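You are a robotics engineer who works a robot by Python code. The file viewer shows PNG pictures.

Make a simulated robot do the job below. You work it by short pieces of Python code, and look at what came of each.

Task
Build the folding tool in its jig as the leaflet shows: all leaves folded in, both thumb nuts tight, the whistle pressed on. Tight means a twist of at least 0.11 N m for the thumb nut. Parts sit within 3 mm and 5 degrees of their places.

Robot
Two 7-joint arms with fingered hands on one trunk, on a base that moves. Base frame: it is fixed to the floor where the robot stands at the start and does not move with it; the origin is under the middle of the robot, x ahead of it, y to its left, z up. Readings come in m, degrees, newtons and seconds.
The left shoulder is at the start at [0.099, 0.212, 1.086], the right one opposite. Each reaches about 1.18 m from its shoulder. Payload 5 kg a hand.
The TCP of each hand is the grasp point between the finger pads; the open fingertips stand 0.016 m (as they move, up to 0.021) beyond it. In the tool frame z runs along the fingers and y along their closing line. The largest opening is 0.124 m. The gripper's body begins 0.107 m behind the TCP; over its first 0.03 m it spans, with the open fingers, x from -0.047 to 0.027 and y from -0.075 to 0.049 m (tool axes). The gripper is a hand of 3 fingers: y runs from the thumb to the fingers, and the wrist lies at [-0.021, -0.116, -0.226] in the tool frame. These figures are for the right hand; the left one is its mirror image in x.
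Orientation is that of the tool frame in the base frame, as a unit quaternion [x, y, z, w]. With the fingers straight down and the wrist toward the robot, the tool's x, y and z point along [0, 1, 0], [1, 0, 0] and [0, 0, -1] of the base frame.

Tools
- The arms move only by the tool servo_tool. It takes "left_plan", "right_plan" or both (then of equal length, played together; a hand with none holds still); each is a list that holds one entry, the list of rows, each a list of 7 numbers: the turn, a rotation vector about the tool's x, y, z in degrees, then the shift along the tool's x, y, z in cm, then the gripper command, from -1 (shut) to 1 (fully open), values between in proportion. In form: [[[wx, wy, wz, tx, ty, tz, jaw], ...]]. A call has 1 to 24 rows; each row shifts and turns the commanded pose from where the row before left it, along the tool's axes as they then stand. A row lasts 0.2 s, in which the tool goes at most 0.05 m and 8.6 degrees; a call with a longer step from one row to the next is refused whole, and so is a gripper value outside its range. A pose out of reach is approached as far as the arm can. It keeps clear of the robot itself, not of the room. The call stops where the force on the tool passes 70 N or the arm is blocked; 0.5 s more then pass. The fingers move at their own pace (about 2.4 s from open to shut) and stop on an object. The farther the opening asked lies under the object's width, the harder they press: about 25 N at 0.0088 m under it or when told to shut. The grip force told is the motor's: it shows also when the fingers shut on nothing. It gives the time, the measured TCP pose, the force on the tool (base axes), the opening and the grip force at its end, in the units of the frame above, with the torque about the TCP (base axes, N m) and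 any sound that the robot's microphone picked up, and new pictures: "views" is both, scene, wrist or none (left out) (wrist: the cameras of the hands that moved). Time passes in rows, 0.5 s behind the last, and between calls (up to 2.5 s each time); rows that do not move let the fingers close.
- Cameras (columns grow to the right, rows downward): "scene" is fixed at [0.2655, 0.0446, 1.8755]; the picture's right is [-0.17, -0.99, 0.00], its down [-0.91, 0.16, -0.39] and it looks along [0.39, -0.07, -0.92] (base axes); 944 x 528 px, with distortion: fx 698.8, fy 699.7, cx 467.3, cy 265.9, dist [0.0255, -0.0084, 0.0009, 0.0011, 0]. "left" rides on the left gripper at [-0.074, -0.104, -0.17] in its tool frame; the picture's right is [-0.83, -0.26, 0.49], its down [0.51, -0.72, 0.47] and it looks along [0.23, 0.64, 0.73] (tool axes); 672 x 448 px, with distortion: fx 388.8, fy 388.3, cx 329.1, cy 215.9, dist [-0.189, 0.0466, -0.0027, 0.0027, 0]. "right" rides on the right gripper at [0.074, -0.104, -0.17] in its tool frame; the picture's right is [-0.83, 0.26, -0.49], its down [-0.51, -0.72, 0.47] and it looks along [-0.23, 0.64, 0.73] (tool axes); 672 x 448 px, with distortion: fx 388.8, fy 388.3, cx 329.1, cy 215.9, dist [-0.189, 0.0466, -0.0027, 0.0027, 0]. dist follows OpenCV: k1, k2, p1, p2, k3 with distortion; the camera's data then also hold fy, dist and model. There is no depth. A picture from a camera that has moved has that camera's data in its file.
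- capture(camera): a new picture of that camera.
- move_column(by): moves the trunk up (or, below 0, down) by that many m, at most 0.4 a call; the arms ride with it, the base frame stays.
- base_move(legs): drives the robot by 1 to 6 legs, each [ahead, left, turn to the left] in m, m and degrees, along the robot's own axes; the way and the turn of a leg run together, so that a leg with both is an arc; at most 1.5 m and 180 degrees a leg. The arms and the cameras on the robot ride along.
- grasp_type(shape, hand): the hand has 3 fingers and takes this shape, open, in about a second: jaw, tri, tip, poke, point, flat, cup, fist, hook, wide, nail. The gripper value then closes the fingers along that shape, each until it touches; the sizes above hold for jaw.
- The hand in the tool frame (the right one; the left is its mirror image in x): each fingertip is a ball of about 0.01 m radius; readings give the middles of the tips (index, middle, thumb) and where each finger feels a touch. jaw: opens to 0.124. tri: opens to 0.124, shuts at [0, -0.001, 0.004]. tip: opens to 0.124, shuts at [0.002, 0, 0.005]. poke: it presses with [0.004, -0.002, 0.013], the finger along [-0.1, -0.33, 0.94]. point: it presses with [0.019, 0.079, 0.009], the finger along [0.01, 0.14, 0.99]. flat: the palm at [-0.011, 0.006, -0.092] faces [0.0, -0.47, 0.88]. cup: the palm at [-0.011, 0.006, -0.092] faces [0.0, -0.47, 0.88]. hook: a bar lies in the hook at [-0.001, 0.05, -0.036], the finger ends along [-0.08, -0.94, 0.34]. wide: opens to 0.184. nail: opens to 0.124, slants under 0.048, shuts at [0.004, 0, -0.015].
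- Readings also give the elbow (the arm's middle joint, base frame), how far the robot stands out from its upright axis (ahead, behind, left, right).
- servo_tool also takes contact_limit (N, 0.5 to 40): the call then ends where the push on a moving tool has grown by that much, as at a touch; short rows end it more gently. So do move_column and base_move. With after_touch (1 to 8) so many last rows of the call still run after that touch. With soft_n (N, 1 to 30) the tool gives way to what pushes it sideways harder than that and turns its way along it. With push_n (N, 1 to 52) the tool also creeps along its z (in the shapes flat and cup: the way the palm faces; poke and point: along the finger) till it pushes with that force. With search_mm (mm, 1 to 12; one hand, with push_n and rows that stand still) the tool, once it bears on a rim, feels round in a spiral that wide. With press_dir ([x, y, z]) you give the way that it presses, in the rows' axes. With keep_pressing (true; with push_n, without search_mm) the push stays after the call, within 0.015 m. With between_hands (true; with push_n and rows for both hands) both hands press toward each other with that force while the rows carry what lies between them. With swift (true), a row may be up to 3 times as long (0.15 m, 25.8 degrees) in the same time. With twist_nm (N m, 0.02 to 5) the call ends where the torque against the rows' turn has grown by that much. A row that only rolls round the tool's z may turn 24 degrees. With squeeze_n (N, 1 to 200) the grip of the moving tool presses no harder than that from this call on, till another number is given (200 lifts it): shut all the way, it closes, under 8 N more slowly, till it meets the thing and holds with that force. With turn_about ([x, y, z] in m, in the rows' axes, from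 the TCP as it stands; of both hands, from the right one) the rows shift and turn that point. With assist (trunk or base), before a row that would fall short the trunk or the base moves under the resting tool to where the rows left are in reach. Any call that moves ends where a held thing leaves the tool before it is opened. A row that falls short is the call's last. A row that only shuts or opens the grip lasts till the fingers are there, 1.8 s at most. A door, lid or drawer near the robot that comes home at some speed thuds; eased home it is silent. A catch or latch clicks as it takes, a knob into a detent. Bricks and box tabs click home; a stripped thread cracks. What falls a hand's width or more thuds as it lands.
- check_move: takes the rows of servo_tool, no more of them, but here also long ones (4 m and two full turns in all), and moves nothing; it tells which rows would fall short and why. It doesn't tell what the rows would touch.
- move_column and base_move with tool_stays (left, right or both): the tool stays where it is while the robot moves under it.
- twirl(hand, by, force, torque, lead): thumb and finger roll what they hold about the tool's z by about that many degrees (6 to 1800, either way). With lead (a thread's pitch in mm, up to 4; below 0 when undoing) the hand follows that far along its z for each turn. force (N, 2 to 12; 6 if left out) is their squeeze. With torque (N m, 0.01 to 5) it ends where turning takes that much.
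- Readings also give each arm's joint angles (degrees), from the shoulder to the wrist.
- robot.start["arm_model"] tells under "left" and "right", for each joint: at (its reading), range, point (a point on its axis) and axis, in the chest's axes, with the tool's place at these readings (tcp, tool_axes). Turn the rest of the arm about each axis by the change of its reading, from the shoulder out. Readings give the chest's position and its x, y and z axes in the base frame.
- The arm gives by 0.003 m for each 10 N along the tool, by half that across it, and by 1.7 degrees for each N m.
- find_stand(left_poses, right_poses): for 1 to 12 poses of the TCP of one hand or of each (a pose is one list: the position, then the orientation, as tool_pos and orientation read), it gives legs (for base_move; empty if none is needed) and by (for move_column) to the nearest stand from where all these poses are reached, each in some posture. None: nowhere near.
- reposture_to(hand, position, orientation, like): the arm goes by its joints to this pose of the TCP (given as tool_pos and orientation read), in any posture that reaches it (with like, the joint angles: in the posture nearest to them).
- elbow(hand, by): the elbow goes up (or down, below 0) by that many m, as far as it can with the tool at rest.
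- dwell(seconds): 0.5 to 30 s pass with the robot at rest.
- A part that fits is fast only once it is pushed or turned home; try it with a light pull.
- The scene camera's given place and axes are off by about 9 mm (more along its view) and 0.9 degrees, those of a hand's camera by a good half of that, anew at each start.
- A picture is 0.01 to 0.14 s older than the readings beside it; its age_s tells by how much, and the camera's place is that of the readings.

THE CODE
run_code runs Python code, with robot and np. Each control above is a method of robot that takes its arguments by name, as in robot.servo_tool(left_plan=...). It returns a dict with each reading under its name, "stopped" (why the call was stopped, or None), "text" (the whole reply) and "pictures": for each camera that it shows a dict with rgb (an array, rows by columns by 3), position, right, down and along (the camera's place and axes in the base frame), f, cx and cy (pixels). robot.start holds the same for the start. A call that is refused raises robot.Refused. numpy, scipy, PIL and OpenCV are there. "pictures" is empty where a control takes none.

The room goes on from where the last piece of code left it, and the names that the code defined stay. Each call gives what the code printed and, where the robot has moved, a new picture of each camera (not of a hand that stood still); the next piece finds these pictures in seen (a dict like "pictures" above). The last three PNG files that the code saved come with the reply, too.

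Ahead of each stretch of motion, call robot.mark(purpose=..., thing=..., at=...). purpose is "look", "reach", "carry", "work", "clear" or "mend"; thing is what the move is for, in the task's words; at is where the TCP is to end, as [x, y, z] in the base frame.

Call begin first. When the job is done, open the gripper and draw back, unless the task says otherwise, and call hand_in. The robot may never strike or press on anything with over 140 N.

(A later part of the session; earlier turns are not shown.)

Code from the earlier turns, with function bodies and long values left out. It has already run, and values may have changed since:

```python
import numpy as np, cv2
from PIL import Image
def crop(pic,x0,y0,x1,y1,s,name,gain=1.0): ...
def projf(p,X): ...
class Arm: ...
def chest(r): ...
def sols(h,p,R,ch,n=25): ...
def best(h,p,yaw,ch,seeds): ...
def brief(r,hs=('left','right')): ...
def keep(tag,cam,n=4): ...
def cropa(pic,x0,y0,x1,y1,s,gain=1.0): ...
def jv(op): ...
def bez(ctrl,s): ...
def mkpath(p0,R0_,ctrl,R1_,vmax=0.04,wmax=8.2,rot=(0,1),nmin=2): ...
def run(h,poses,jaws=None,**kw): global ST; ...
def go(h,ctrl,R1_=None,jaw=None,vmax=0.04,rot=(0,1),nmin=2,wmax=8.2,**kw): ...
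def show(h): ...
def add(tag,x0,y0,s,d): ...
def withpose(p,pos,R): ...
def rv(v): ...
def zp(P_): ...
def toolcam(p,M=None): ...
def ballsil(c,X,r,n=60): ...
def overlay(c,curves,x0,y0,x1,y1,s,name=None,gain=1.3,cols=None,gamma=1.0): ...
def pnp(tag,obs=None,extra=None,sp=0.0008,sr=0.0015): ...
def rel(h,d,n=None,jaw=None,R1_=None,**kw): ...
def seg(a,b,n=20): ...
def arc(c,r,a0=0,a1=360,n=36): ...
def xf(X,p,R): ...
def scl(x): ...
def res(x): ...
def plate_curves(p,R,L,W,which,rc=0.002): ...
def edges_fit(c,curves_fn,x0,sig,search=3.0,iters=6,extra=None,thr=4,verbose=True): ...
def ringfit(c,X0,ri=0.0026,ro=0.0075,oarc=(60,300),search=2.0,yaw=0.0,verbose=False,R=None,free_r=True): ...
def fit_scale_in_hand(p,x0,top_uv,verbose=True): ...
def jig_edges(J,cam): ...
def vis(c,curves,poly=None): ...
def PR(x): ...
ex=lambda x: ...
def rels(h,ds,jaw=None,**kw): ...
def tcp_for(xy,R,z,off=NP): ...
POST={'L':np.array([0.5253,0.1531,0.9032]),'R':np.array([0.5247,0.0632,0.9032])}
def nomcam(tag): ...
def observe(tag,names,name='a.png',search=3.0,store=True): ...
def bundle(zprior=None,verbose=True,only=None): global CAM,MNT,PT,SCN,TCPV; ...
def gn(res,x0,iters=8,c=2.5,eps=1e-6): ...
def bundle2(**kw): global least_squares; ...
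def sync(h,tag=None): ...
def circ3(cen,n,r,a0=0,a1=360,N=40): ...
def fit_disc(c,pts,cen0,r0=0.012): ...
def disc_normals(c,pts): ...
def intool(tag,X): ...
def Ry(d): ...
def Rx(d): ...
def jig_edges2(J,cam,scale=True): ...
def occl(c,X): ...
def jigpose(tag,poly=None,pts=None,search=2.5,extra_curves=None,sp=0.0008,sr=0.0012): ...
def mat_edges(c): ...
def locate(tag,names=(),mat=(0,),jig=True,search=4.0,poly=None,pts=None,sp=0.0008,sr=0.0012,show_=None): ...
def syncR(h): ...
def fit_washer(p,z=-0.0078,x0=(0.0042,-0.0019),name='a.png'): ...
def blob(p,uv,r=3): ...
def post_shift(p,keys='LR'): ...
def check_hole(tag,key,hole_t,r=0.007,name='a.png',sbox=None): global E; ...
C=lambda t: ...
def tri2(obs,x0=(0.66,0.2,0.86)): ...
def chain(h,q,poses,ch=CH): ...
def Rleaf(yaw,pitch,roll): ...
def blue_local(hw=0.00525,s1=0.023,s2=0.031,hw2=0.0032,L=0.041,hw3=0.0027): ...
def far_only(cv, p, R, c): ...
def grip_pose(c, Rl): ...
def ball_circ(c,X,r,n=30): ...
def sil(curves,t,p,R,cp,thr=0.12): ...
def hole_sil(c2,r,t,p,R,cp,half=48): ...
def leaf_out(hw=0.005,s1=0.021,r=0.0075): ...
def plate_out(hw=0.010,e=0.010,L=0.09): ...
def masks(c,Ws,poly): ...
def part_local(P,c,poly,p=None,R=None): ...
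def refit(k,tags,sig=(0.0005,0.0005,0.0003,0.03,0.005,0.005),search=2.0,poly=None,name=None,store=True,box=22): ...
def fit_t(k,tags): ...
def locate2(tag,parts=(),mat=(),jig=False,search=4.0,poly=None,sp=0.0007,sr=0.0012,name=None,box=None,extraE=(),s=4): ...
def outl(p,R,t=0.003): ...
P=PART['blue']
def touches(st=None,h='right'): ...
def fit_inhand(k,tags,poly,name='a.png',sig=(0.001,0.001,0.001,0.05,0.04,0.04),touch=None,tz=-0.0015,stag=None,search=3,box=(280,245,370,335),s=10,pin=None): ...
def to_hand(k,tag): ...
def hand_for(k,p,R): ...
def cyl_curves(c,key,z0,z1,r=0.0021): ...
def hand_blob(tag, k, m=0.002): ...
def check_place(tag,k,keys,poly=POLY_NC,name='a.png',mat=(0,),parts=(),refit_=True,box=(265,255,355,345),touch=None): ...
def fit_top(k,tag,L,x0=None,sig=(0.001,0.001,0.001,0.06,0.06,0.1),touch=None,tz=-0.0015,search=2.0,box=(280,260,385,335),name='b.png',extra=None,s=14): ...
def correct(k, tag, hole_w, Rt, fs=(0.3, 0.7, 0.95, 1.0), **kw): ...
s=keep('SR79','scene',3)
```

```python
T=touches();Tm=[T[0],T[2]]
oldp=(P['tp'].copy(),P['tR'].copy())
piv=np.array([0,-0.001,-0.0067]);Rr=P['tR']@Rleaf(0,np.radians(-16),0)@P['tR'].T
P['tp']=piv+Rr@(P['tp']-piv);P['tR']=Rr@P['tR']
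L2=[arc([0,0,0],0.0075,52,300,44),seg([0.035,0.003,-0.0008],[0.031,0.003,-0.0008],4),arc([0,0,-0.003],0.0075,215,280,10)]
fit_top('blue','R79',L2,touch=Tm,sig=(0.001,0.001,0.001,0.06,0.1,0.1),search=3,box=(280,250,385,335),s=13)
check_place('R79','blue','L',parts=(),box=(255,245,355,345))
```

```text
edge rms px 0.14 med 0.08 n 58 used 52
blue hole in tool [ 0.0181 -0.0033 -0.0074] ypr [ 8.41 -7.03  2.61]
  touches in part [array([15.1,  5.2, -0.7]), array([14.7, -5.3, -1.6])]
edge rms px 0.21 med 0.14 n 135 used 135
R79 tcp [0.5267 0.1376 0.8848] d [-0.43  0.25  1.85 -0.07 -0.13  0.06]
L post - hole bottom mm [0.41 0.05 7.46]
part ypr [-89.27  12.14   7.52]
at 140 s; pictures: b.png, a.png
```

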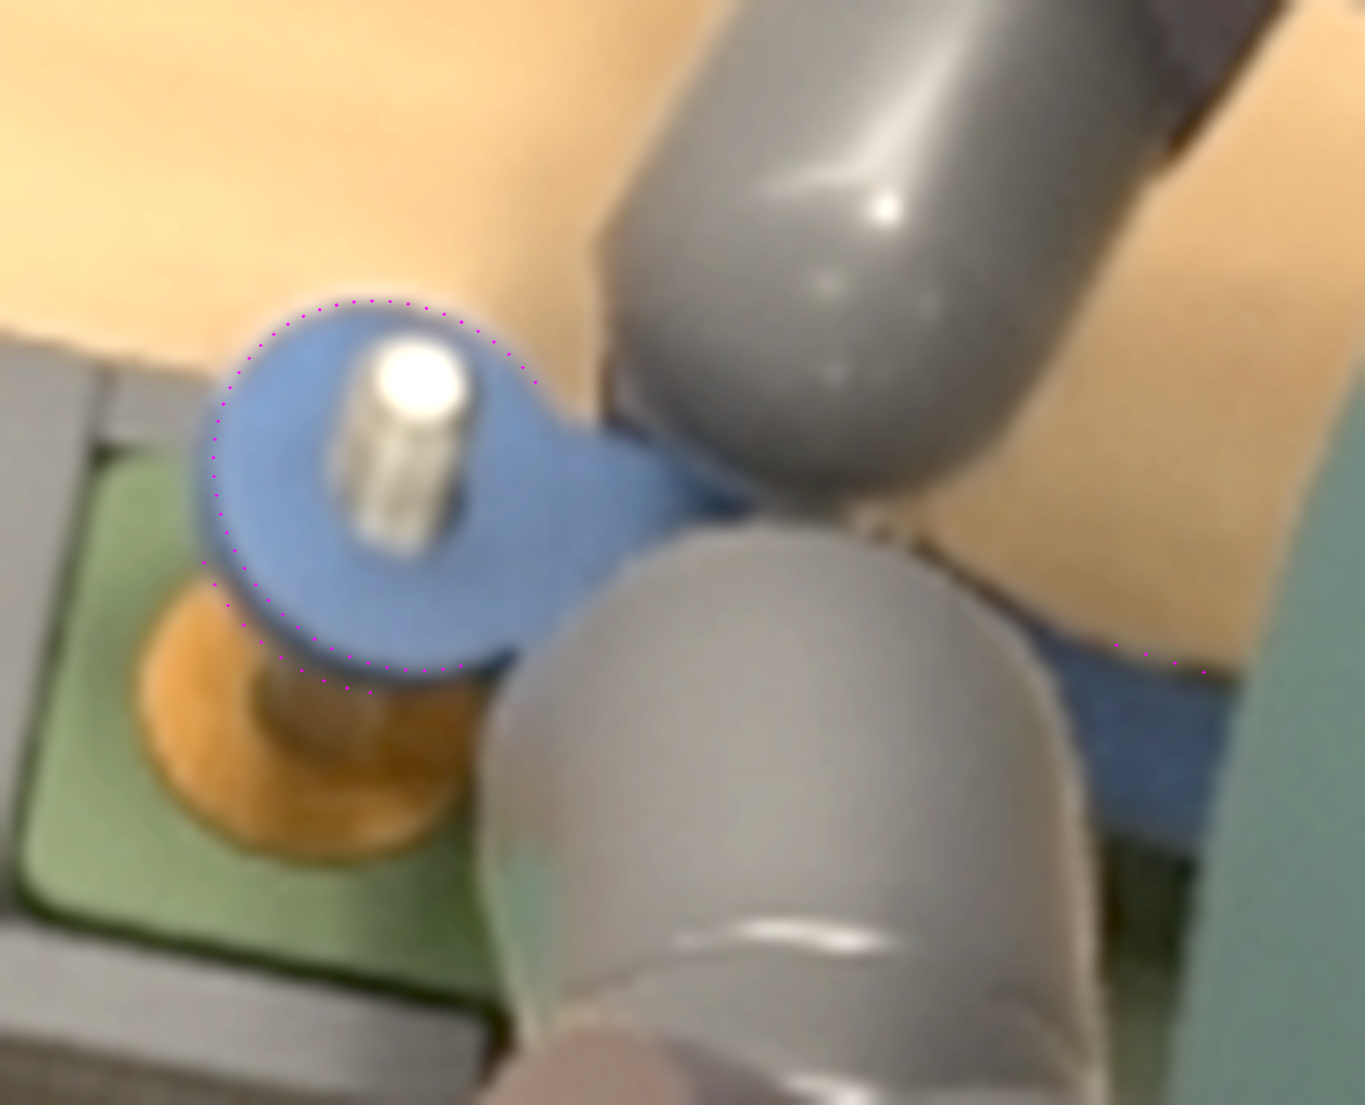

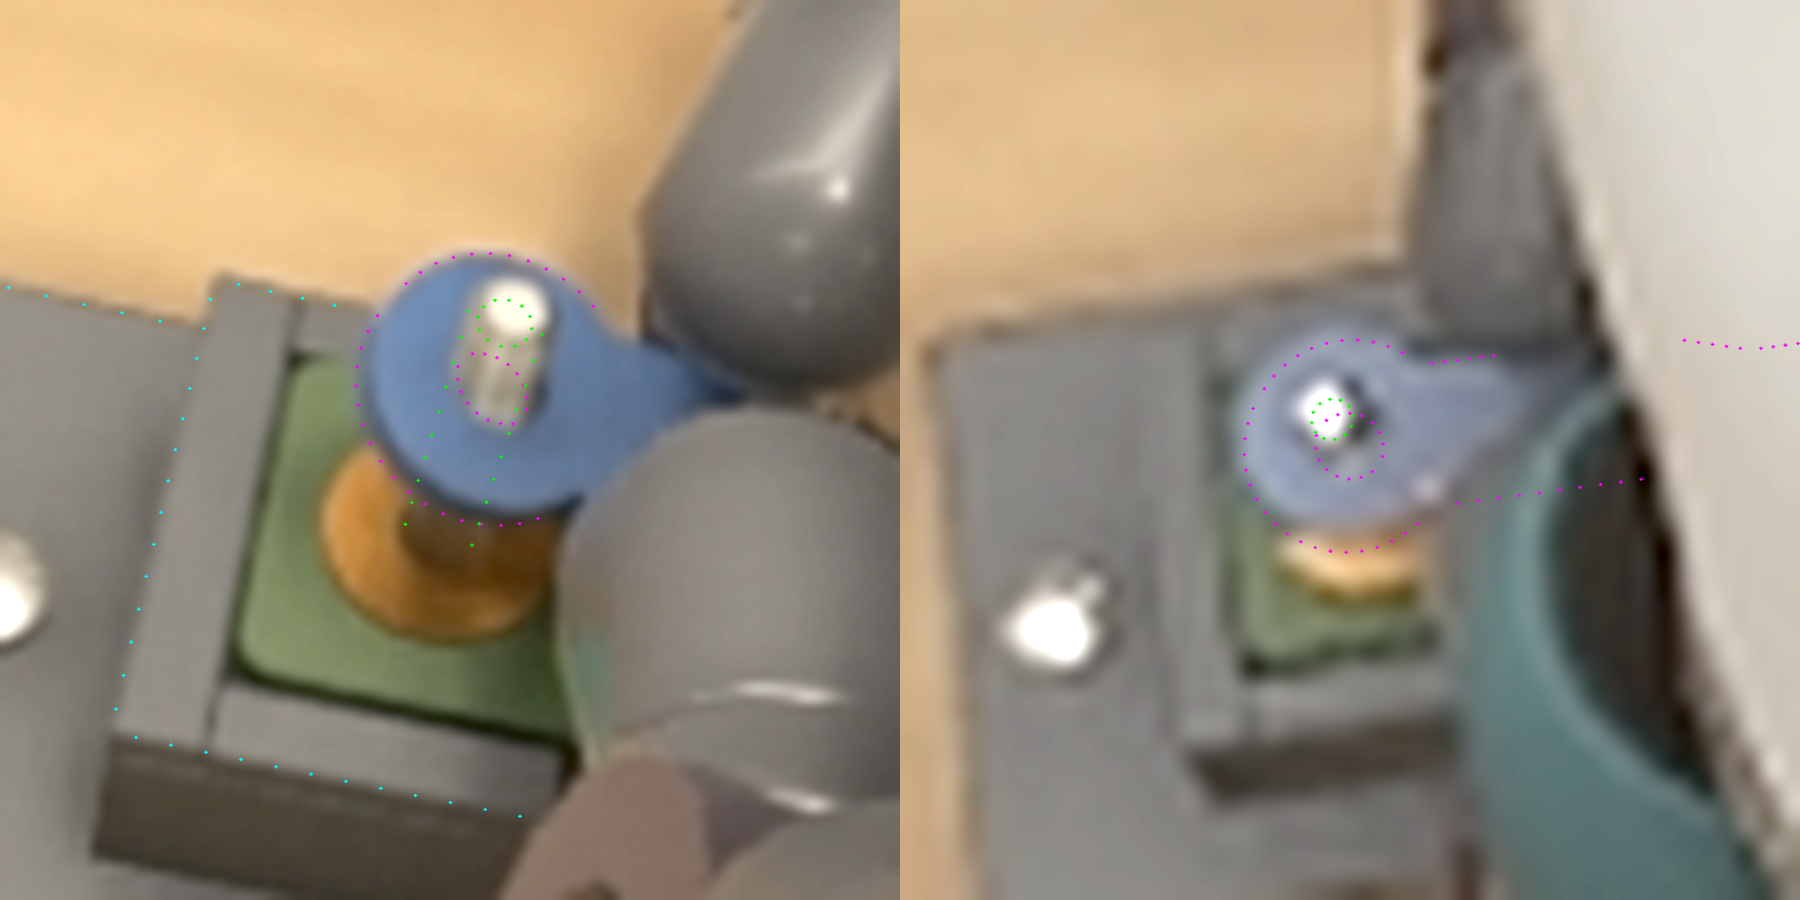

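```python
ims=[]
for t,key in (('R70','L'),('R61','L'),('R71','L'),('R76','L')):
    c=CAM[t];u,v=np.round(projf(c,POST[key]-[0,0,0.012])[0]).astype(int);u=max(u,24)
    cv=[arc(np.r_[POST[key][:2],z],r,n=14) for z,r in ((0.9022,0.002),(0.894,0.0024),(0.8772,0.0024))]
    ims.append(np.vstack([overlay(c,[],u-24,v-28,u+24,v+28,10,gain=1.3,gamma=0.8),overlay(c,cv,u-24,v-28,u+24,v+28,10,gain=1.3,gamma=0.8)]))
Image.fromarray(np.hstack(ims)).save('a.png')
ims=[]
for t,X in (('R4',(0.641,0.1829,0.88)),('R5',(0.641,0.1829,0.88)),('R6',(0.641,0.1829,0.88)),('R7',(0.641,0.1829,0.88))):
    c=CAM[t];u,v=np.round(projf(c,np.array(X))[0]).astype(int)
    ims.append(overlay(c,[],u-24,v-28,u+24,v+28,10,gain=1.3,gamma=0.8))
Image.fromarray(np.hstack(ims)).save('b.png')
```

```text
at 140 s; pictures: a.png, b.png
```

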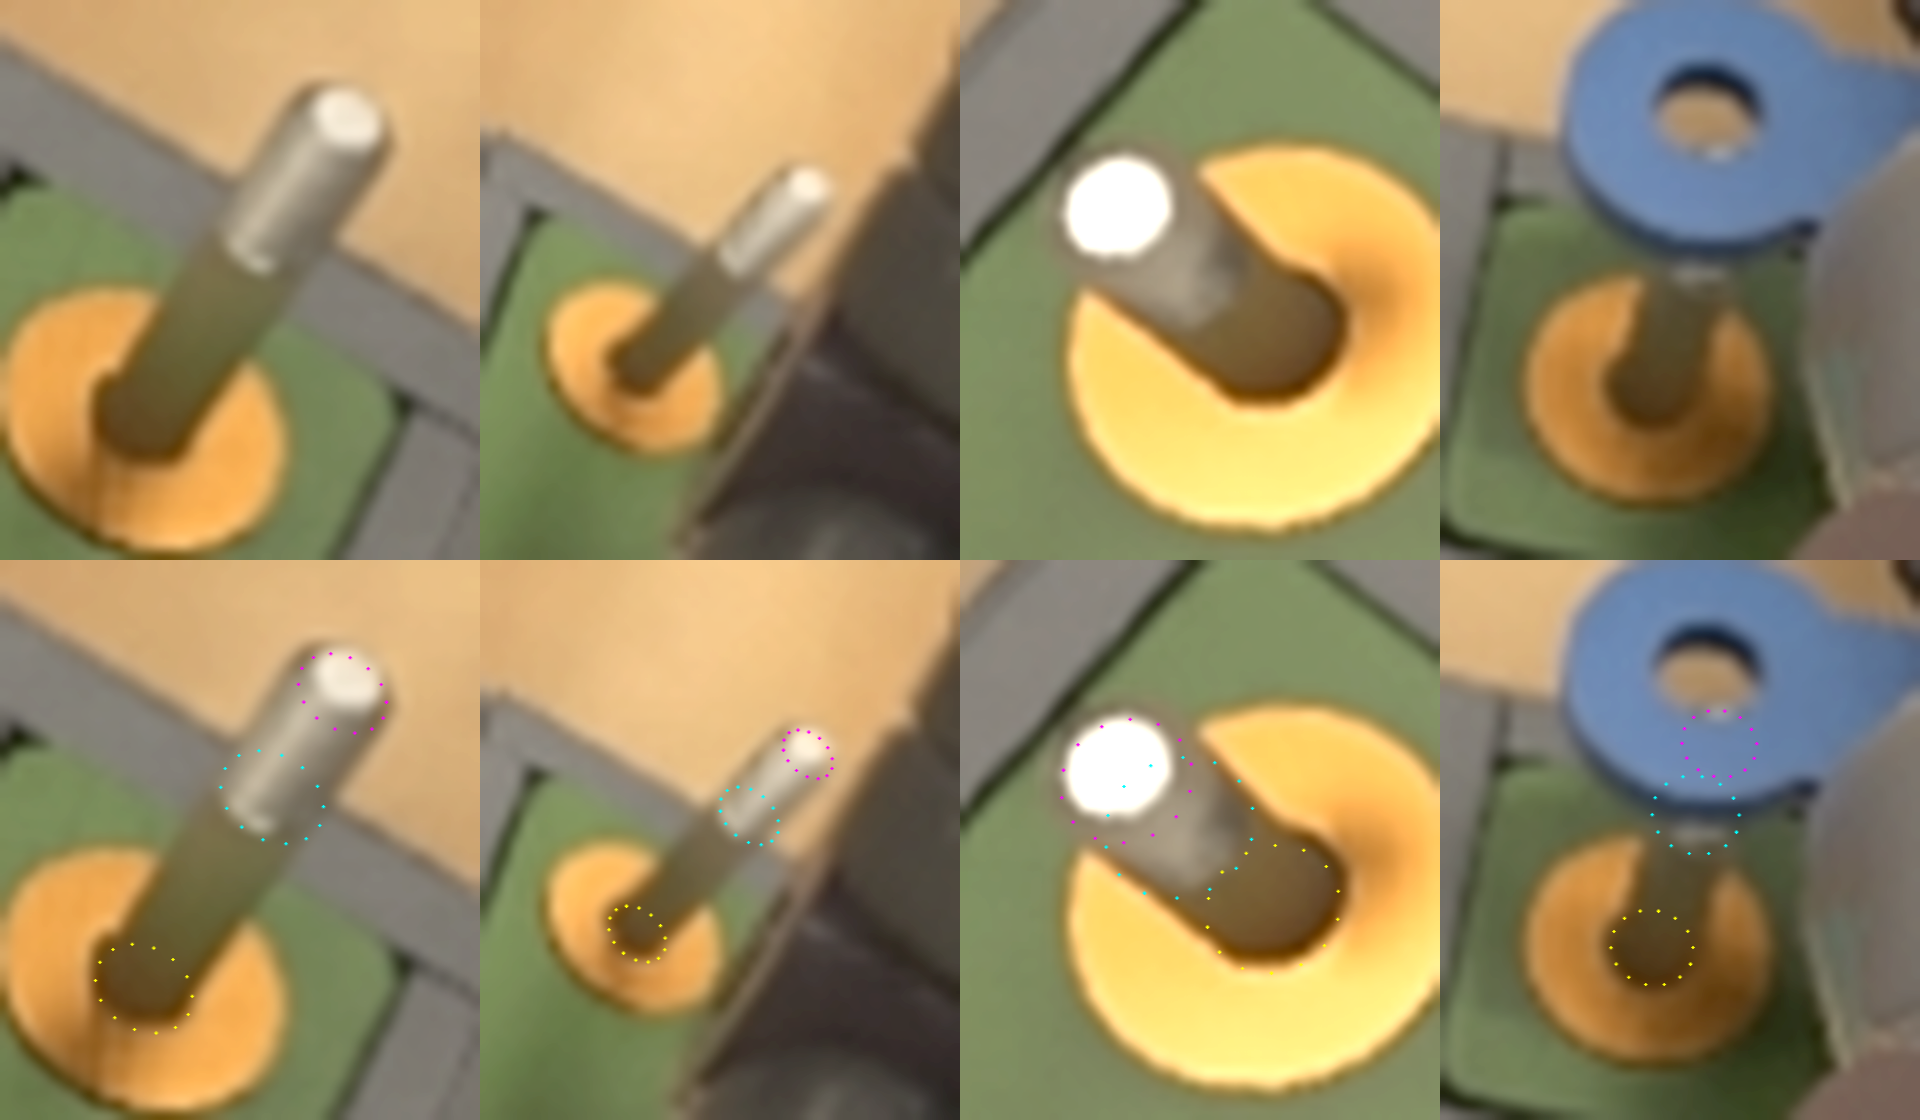

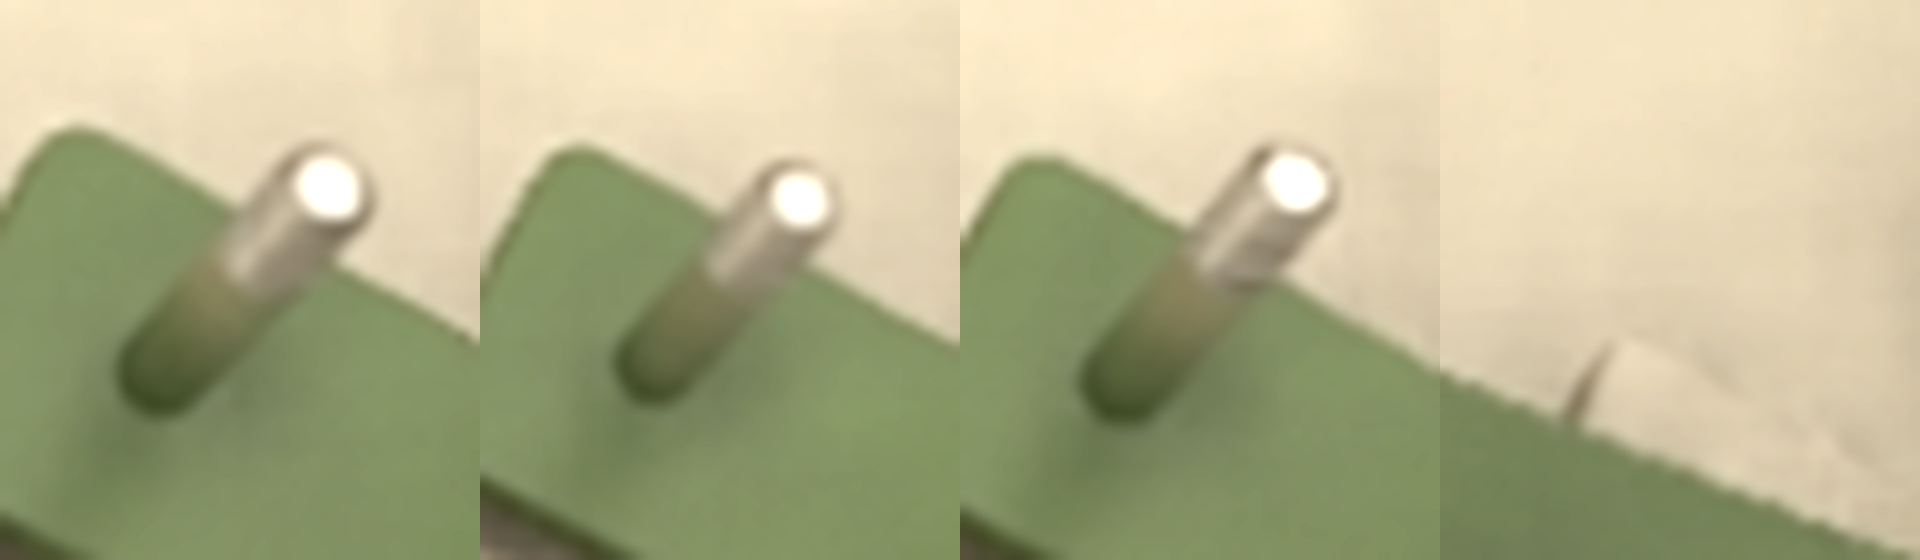

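```python
tp,tR=TCPV['R79'];h0=tp+tR@P['tp']
Rt=Rleaf(-np.pi/2,np.radians(2),np.radians(2))
correct('blue','R79',[POST['L'][0]-0.0002,POST['L'][1],h0[2]-0.001],Rt,fs=(0.12,0.3,0.5,0.7,0.88,1.0))
show('right')
p=keep('R80','right',3);s=keep('SR80','scene',3);CAM['SR80']=withpose(s,*SCN)
T=touches();Tm=[T[0],T[2]]
fit_top('blue','R80',L2,touch=Tm,sig=(0.001,0.001,0.001,0.06,0.1,0.1),search=3,box=(280,250,385,335),s=13)
check_place('R80','blue','L',parts=(),box=(255,245,355,345))
```

```text
t 142.0 right [0.5286 0.1344 0.8835] -cmd mm [ 2.4 -1.2 -4.2] ypr [-8.63  1.26  4.86] F [0.1, 0.0, 0.3] T [0.02, 0.02, 0.02] open 0.0035 grip 4.6
   q [101.8, 32.1, -78.9, 123.5, 40.1, -98.0, 93.3] elbow [0.3702, -0.3279, 1.0479] tips [[0.0059, 0.0095, -0.0145], [-0.0128, -0.0032, -0.069], [0.0033, -0.0138, -0.0171]]
    ['right_touch: [[0.004, 0.0041, -0.0078], -, [0.0042, -0.0063, -0.007]]', "right joints allow a turn about the tool's z of: [70.0, -260.0]"]
edge rms px 0.21 med 0.12 n 58 used 50
blue hole in tool [ 0.0181 -0.0033 -0.0072] ypr [ 7.16 -7.05  5.07]
  touches in part [array([14.9,  5.5, -1.7]), array([13.3, -4.8, -1.4])]
edge rms px 0.21 med 0.13 n 144 used 144
R80 tcp [0.5271 0.1348 0.886 ] d [-1.48  0.44  2.54 -0.05 -0.14  0.06]
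L post - hole bottom mm [-1.01  0.79 10.39]
part ypr [-91.42  -2.11   4.56]
at 142 s; pictures: scene, right, b.png, a.png
```

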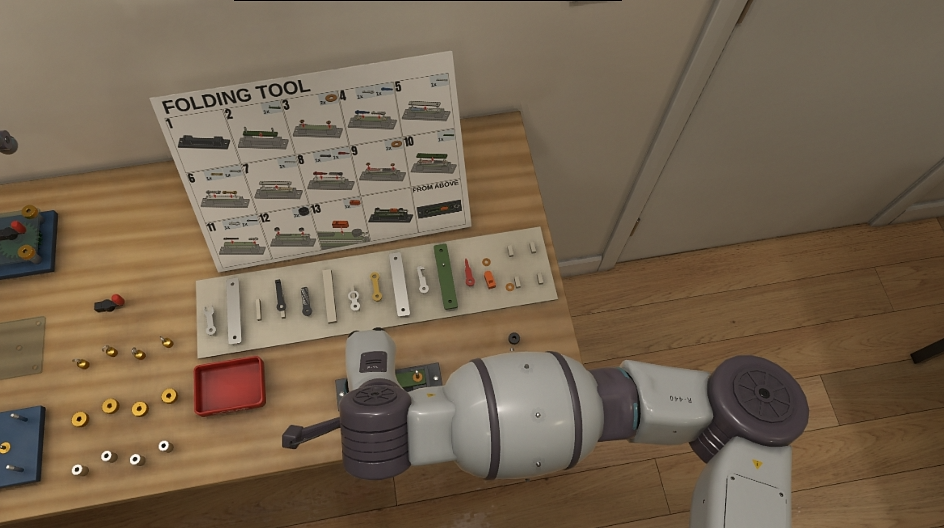

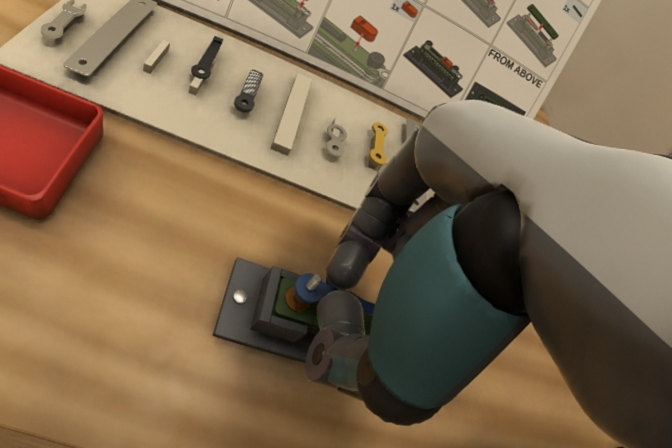

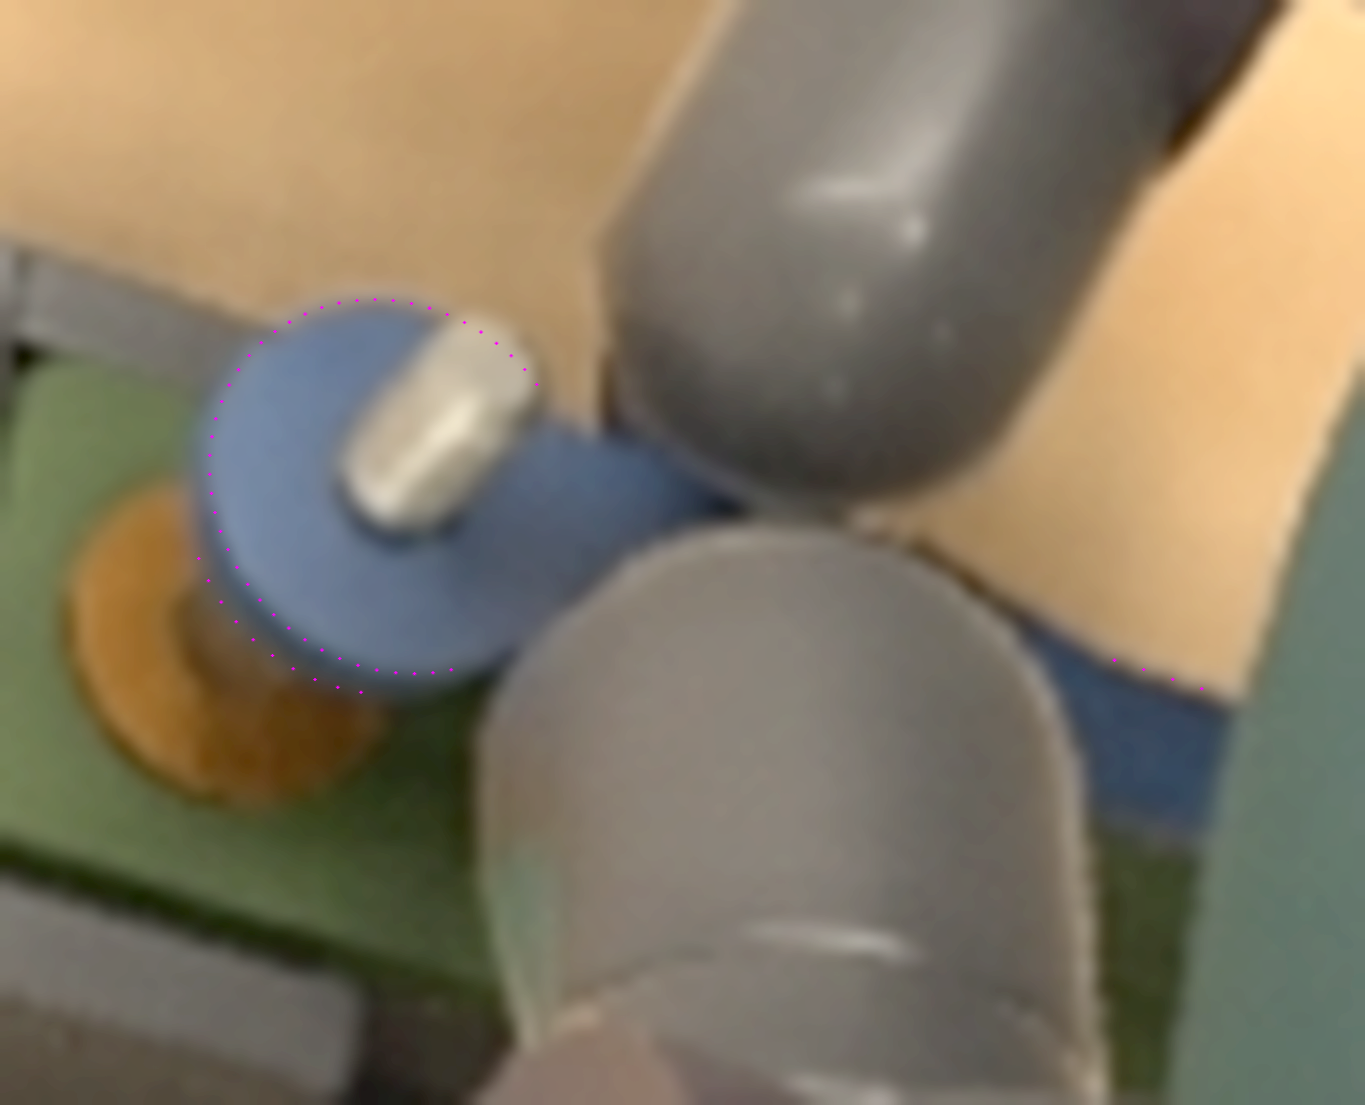

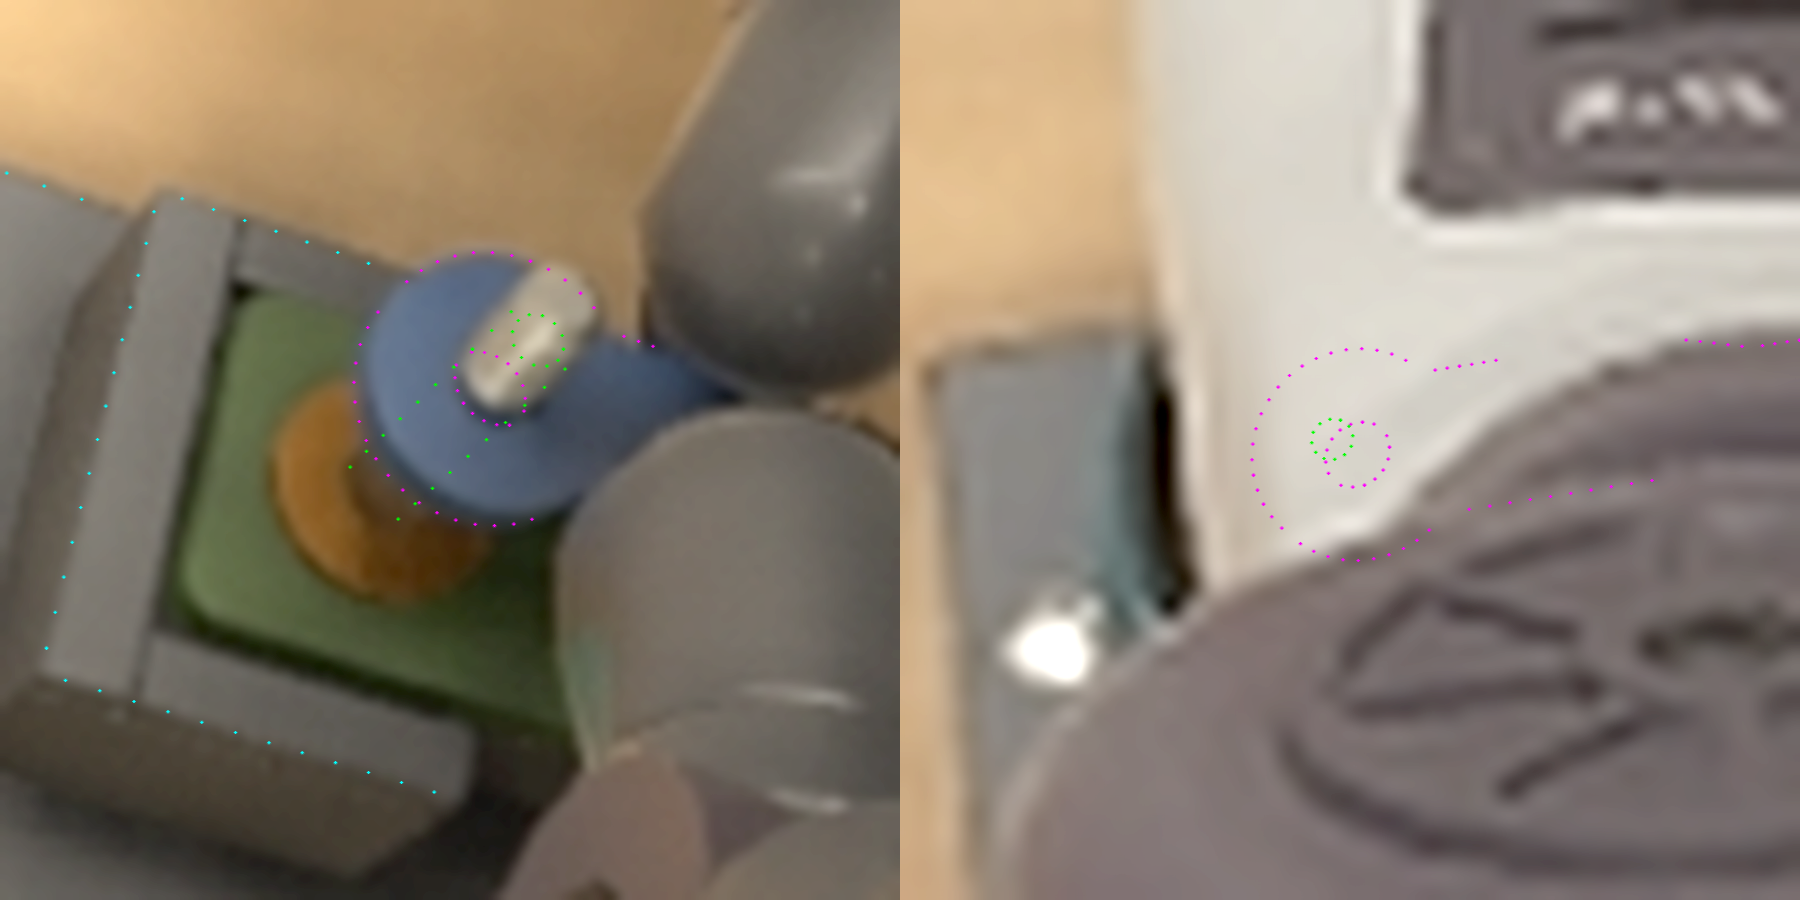

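```python
sync('right','R80');syncR('right')
rels('right',[(-0.0005,0.0003,-0.0005),(-0.0006,0.0003,-0.0017),(-0.0006,0.0003,-0.0032),(-0.0006,0.0003,-0.0047),(-0.0006,0.0003,-0.006)],contact_limit=3)
show('right')
p=keep('R81','right',3);s=keep('SR81','scene',3);CAM['SR81']=withpose(s,*SCN)
T=touches();Tm=[T[0],T[2]]
L3=[arc([0,0,0],0.0075,100,300,40),seg([0.035,0.003,-0.0008],[0.031,0.003,-0.0008],4),arc([0,0,-0.003],0.0075,215,280,10)]
fit_top('blue','R81',L3,touch=Tm,sig=(0.001,0.001,0.001,0.06,0.1,0.1),search=3,box=(280,250,385,335),s=13)
check_place('R81','blue','L',parts=(),box=(255,245,355,345))
```

```text
t 143.2 right [0.5269 0.1352 0.8794] -cmd mm [ 0.4  0.1 -0.6] ypr [-8.63  1.26  4.86] F [-0.6, 0.0, -0.3] T [0.03, -0.01, -0.03] open 0.0035 grip 5.4
   q [101.3, 32.1, -79.2, 123.5, 39.5, -97.8, 93.5] elbow [0.366, -0.3247, 1.0407] tips [[0.0059, 0.0095, -0.0145], [-0.0128, -0.0032, -0.069], [0.0033, -0.0138, -0.0171]]
    ['right_touch: [[0.0039, 0.0033, -0.008], -, [0.0043, -0.0055, -0.0069]]', "right joints allow a turn about the tool's z of: [70.0, -260.0]"]
edge rms px 0.27 med 0.13 n 54 used 48
blue hole in tool [ 0.0181 -0.003  -0.0074] ypr [ 6.22 -7.03 14.36]
  touches in part [array([14.8,  4.3, -2.3]), array([13.3, -4.3, -1.1])]
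edge rms px 0.21 med 0.11 n 144 used 144
R81 tcp [0.5261 0.1352 0.8804] d [-0.81  0.02  0.99 -0.04 -0.1   0.04]
L post - hole bottom mm [-0.74  0.51 15.81]
part ypr [-92.38  -2.09  13.73]
at 143 s; pictures: scene, right, b.png, a.png
```

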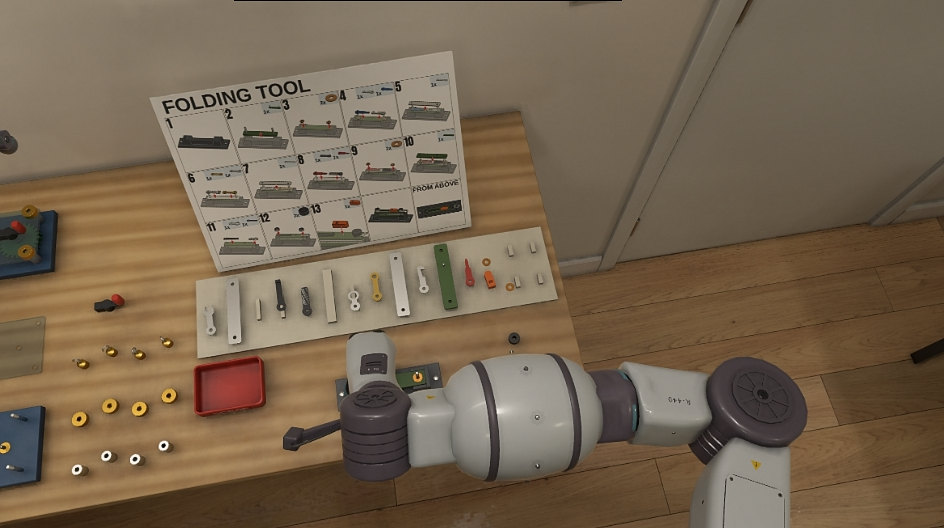

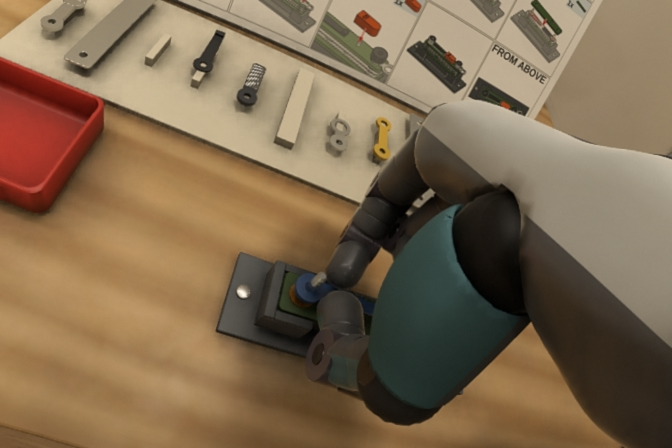

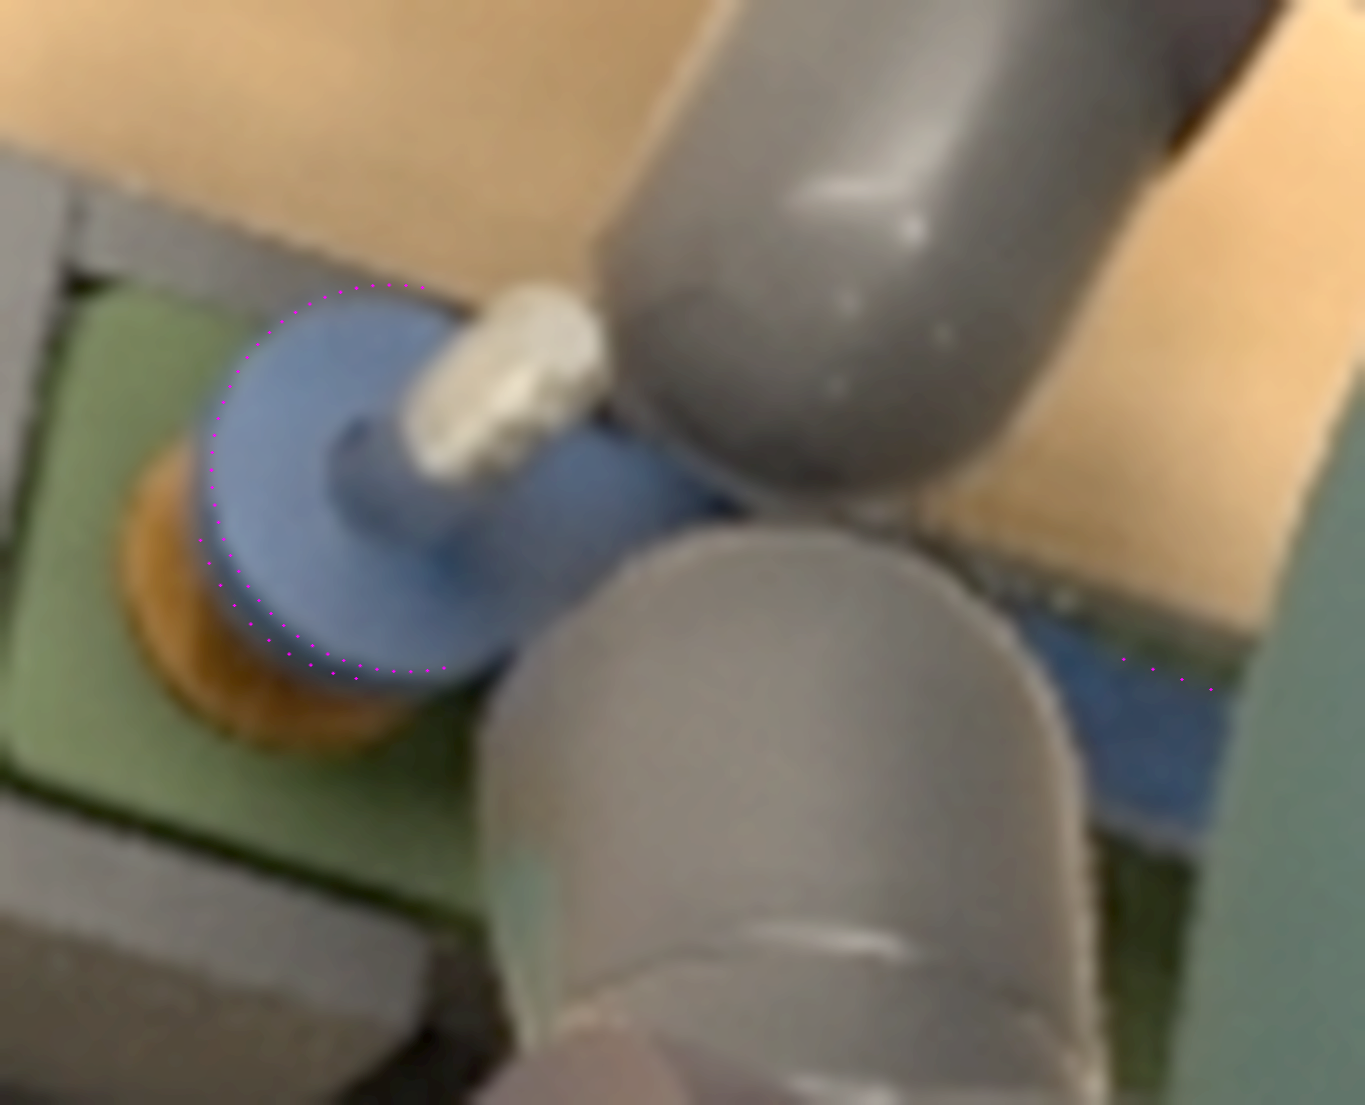

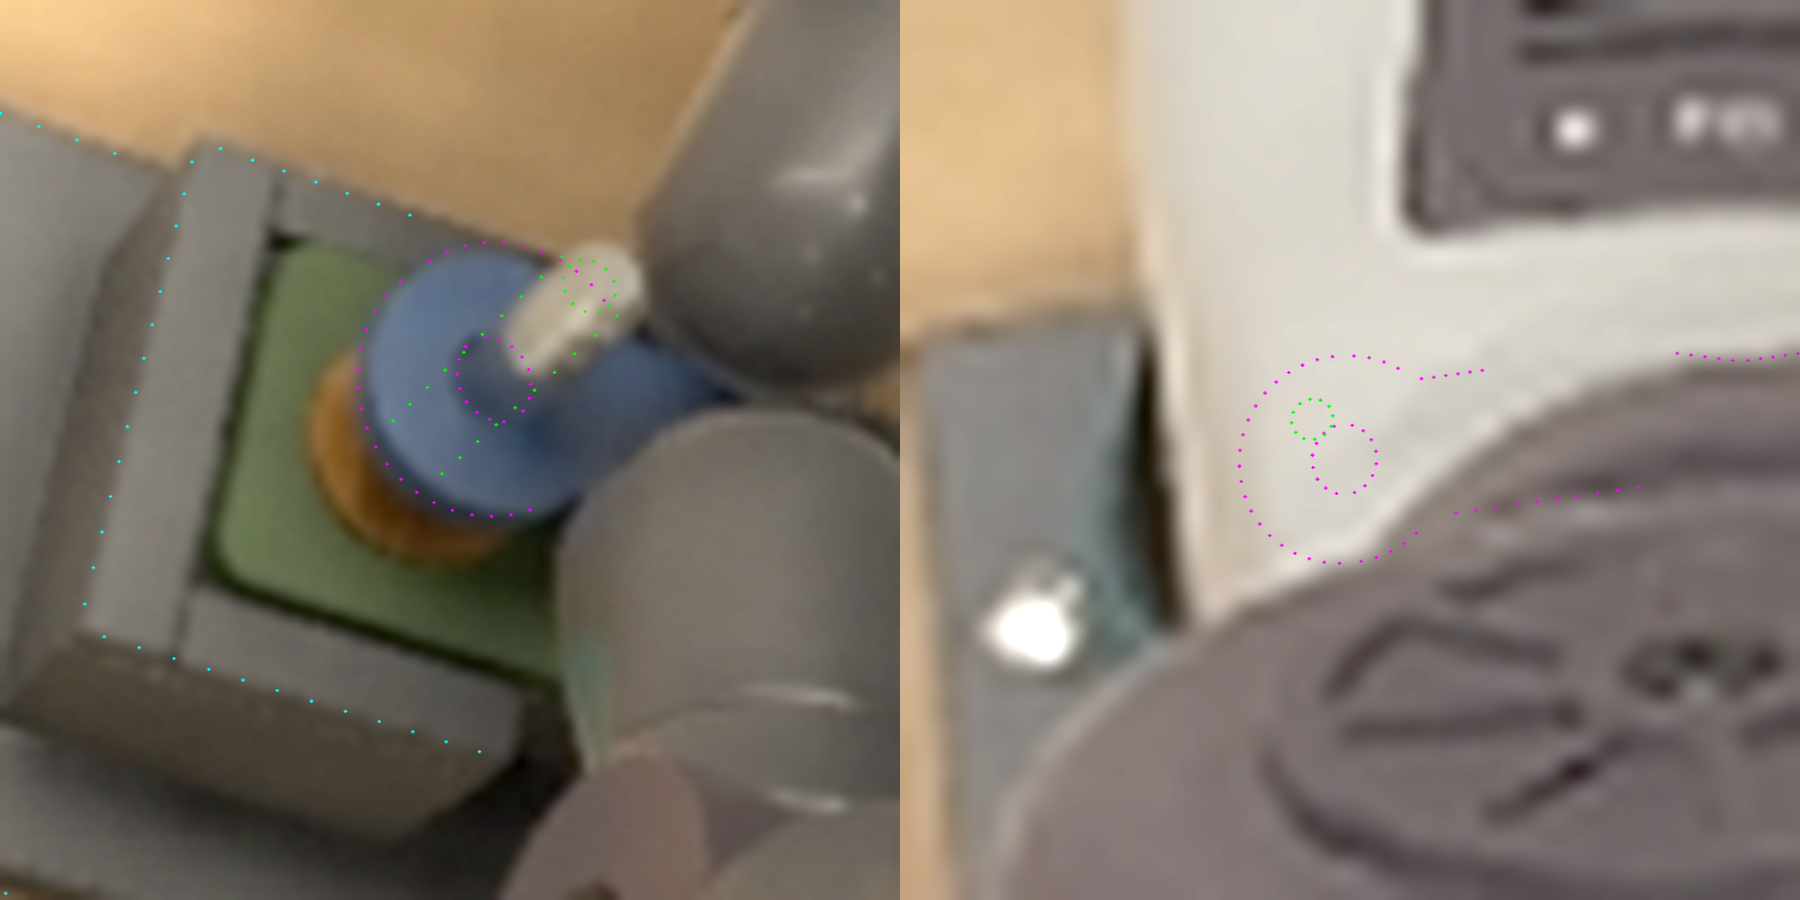

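```python
rels('right',[(0,0,-z/1000) for z in (1.3,3,4.8,6.4,7.7,8.8)],contact_limit=2.5)
show('right')
p=keep('R82','right',3);s=keep('SR82','scene',3);CAM['SR82']=withpose(s,*SCN)
P['tR']=P['tR']@Rleaf(0.015,0,np.radians(-10))
check_place('R82','blue','L',parts=(),box=(255,235,385,335))
crop(p,270,235,390,335,10,'b.png',1.6)
```

```text
!! stopped in row 6 (right hand): the force on the tool changed by as much as was asked; the commanded pose now lies on the row's line, as far along as the tool got []
t 145.1 right [0.5264 0.1348 0.871 ] -cmd mm [-0.1 -0.3 -0.2] ypr [-8.63  1.26  4.86] F [0.4, 0.4, 0.2] T [-0.02, 0.0, 0.0] open 0.0019 grip 4.7
   q [100.7, 32.2, -79.5, 123.4, 38.7, -97.4, 93.5] elbow [0.3661, -0.3235, 1.0389] tips [[0.006, 0.0104, -0.0139], [-0.0128, -0.0032, -0.069], [0.0027, -0.013, -0.0173]]
    ['right_touch: [[0.0035, 0.0036, -0.0081], -, [0.0042, -0.0066, -0.0067]]', "right joints allow a turn about the tool's z of: [70.0, -260.0]", "stopped in row 6 (right hand): the force on the tool changed by as much as was asked; the commanded pose now lies on the row's line, as far along as the tool got"]
edge rms px 0.23 med 0.14 n 147 used 146
R82 tcp [0.5258 0.1352 0.8732] d [-0.6   0.36  2.19 -0.04 -0.14  0.03]
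L post - hole bottom mm [ 0.07  0.55 23.09]
part ypr [-91.55  -2.3    3.74]
at 145 s; pictures: scene, right, b.png
```

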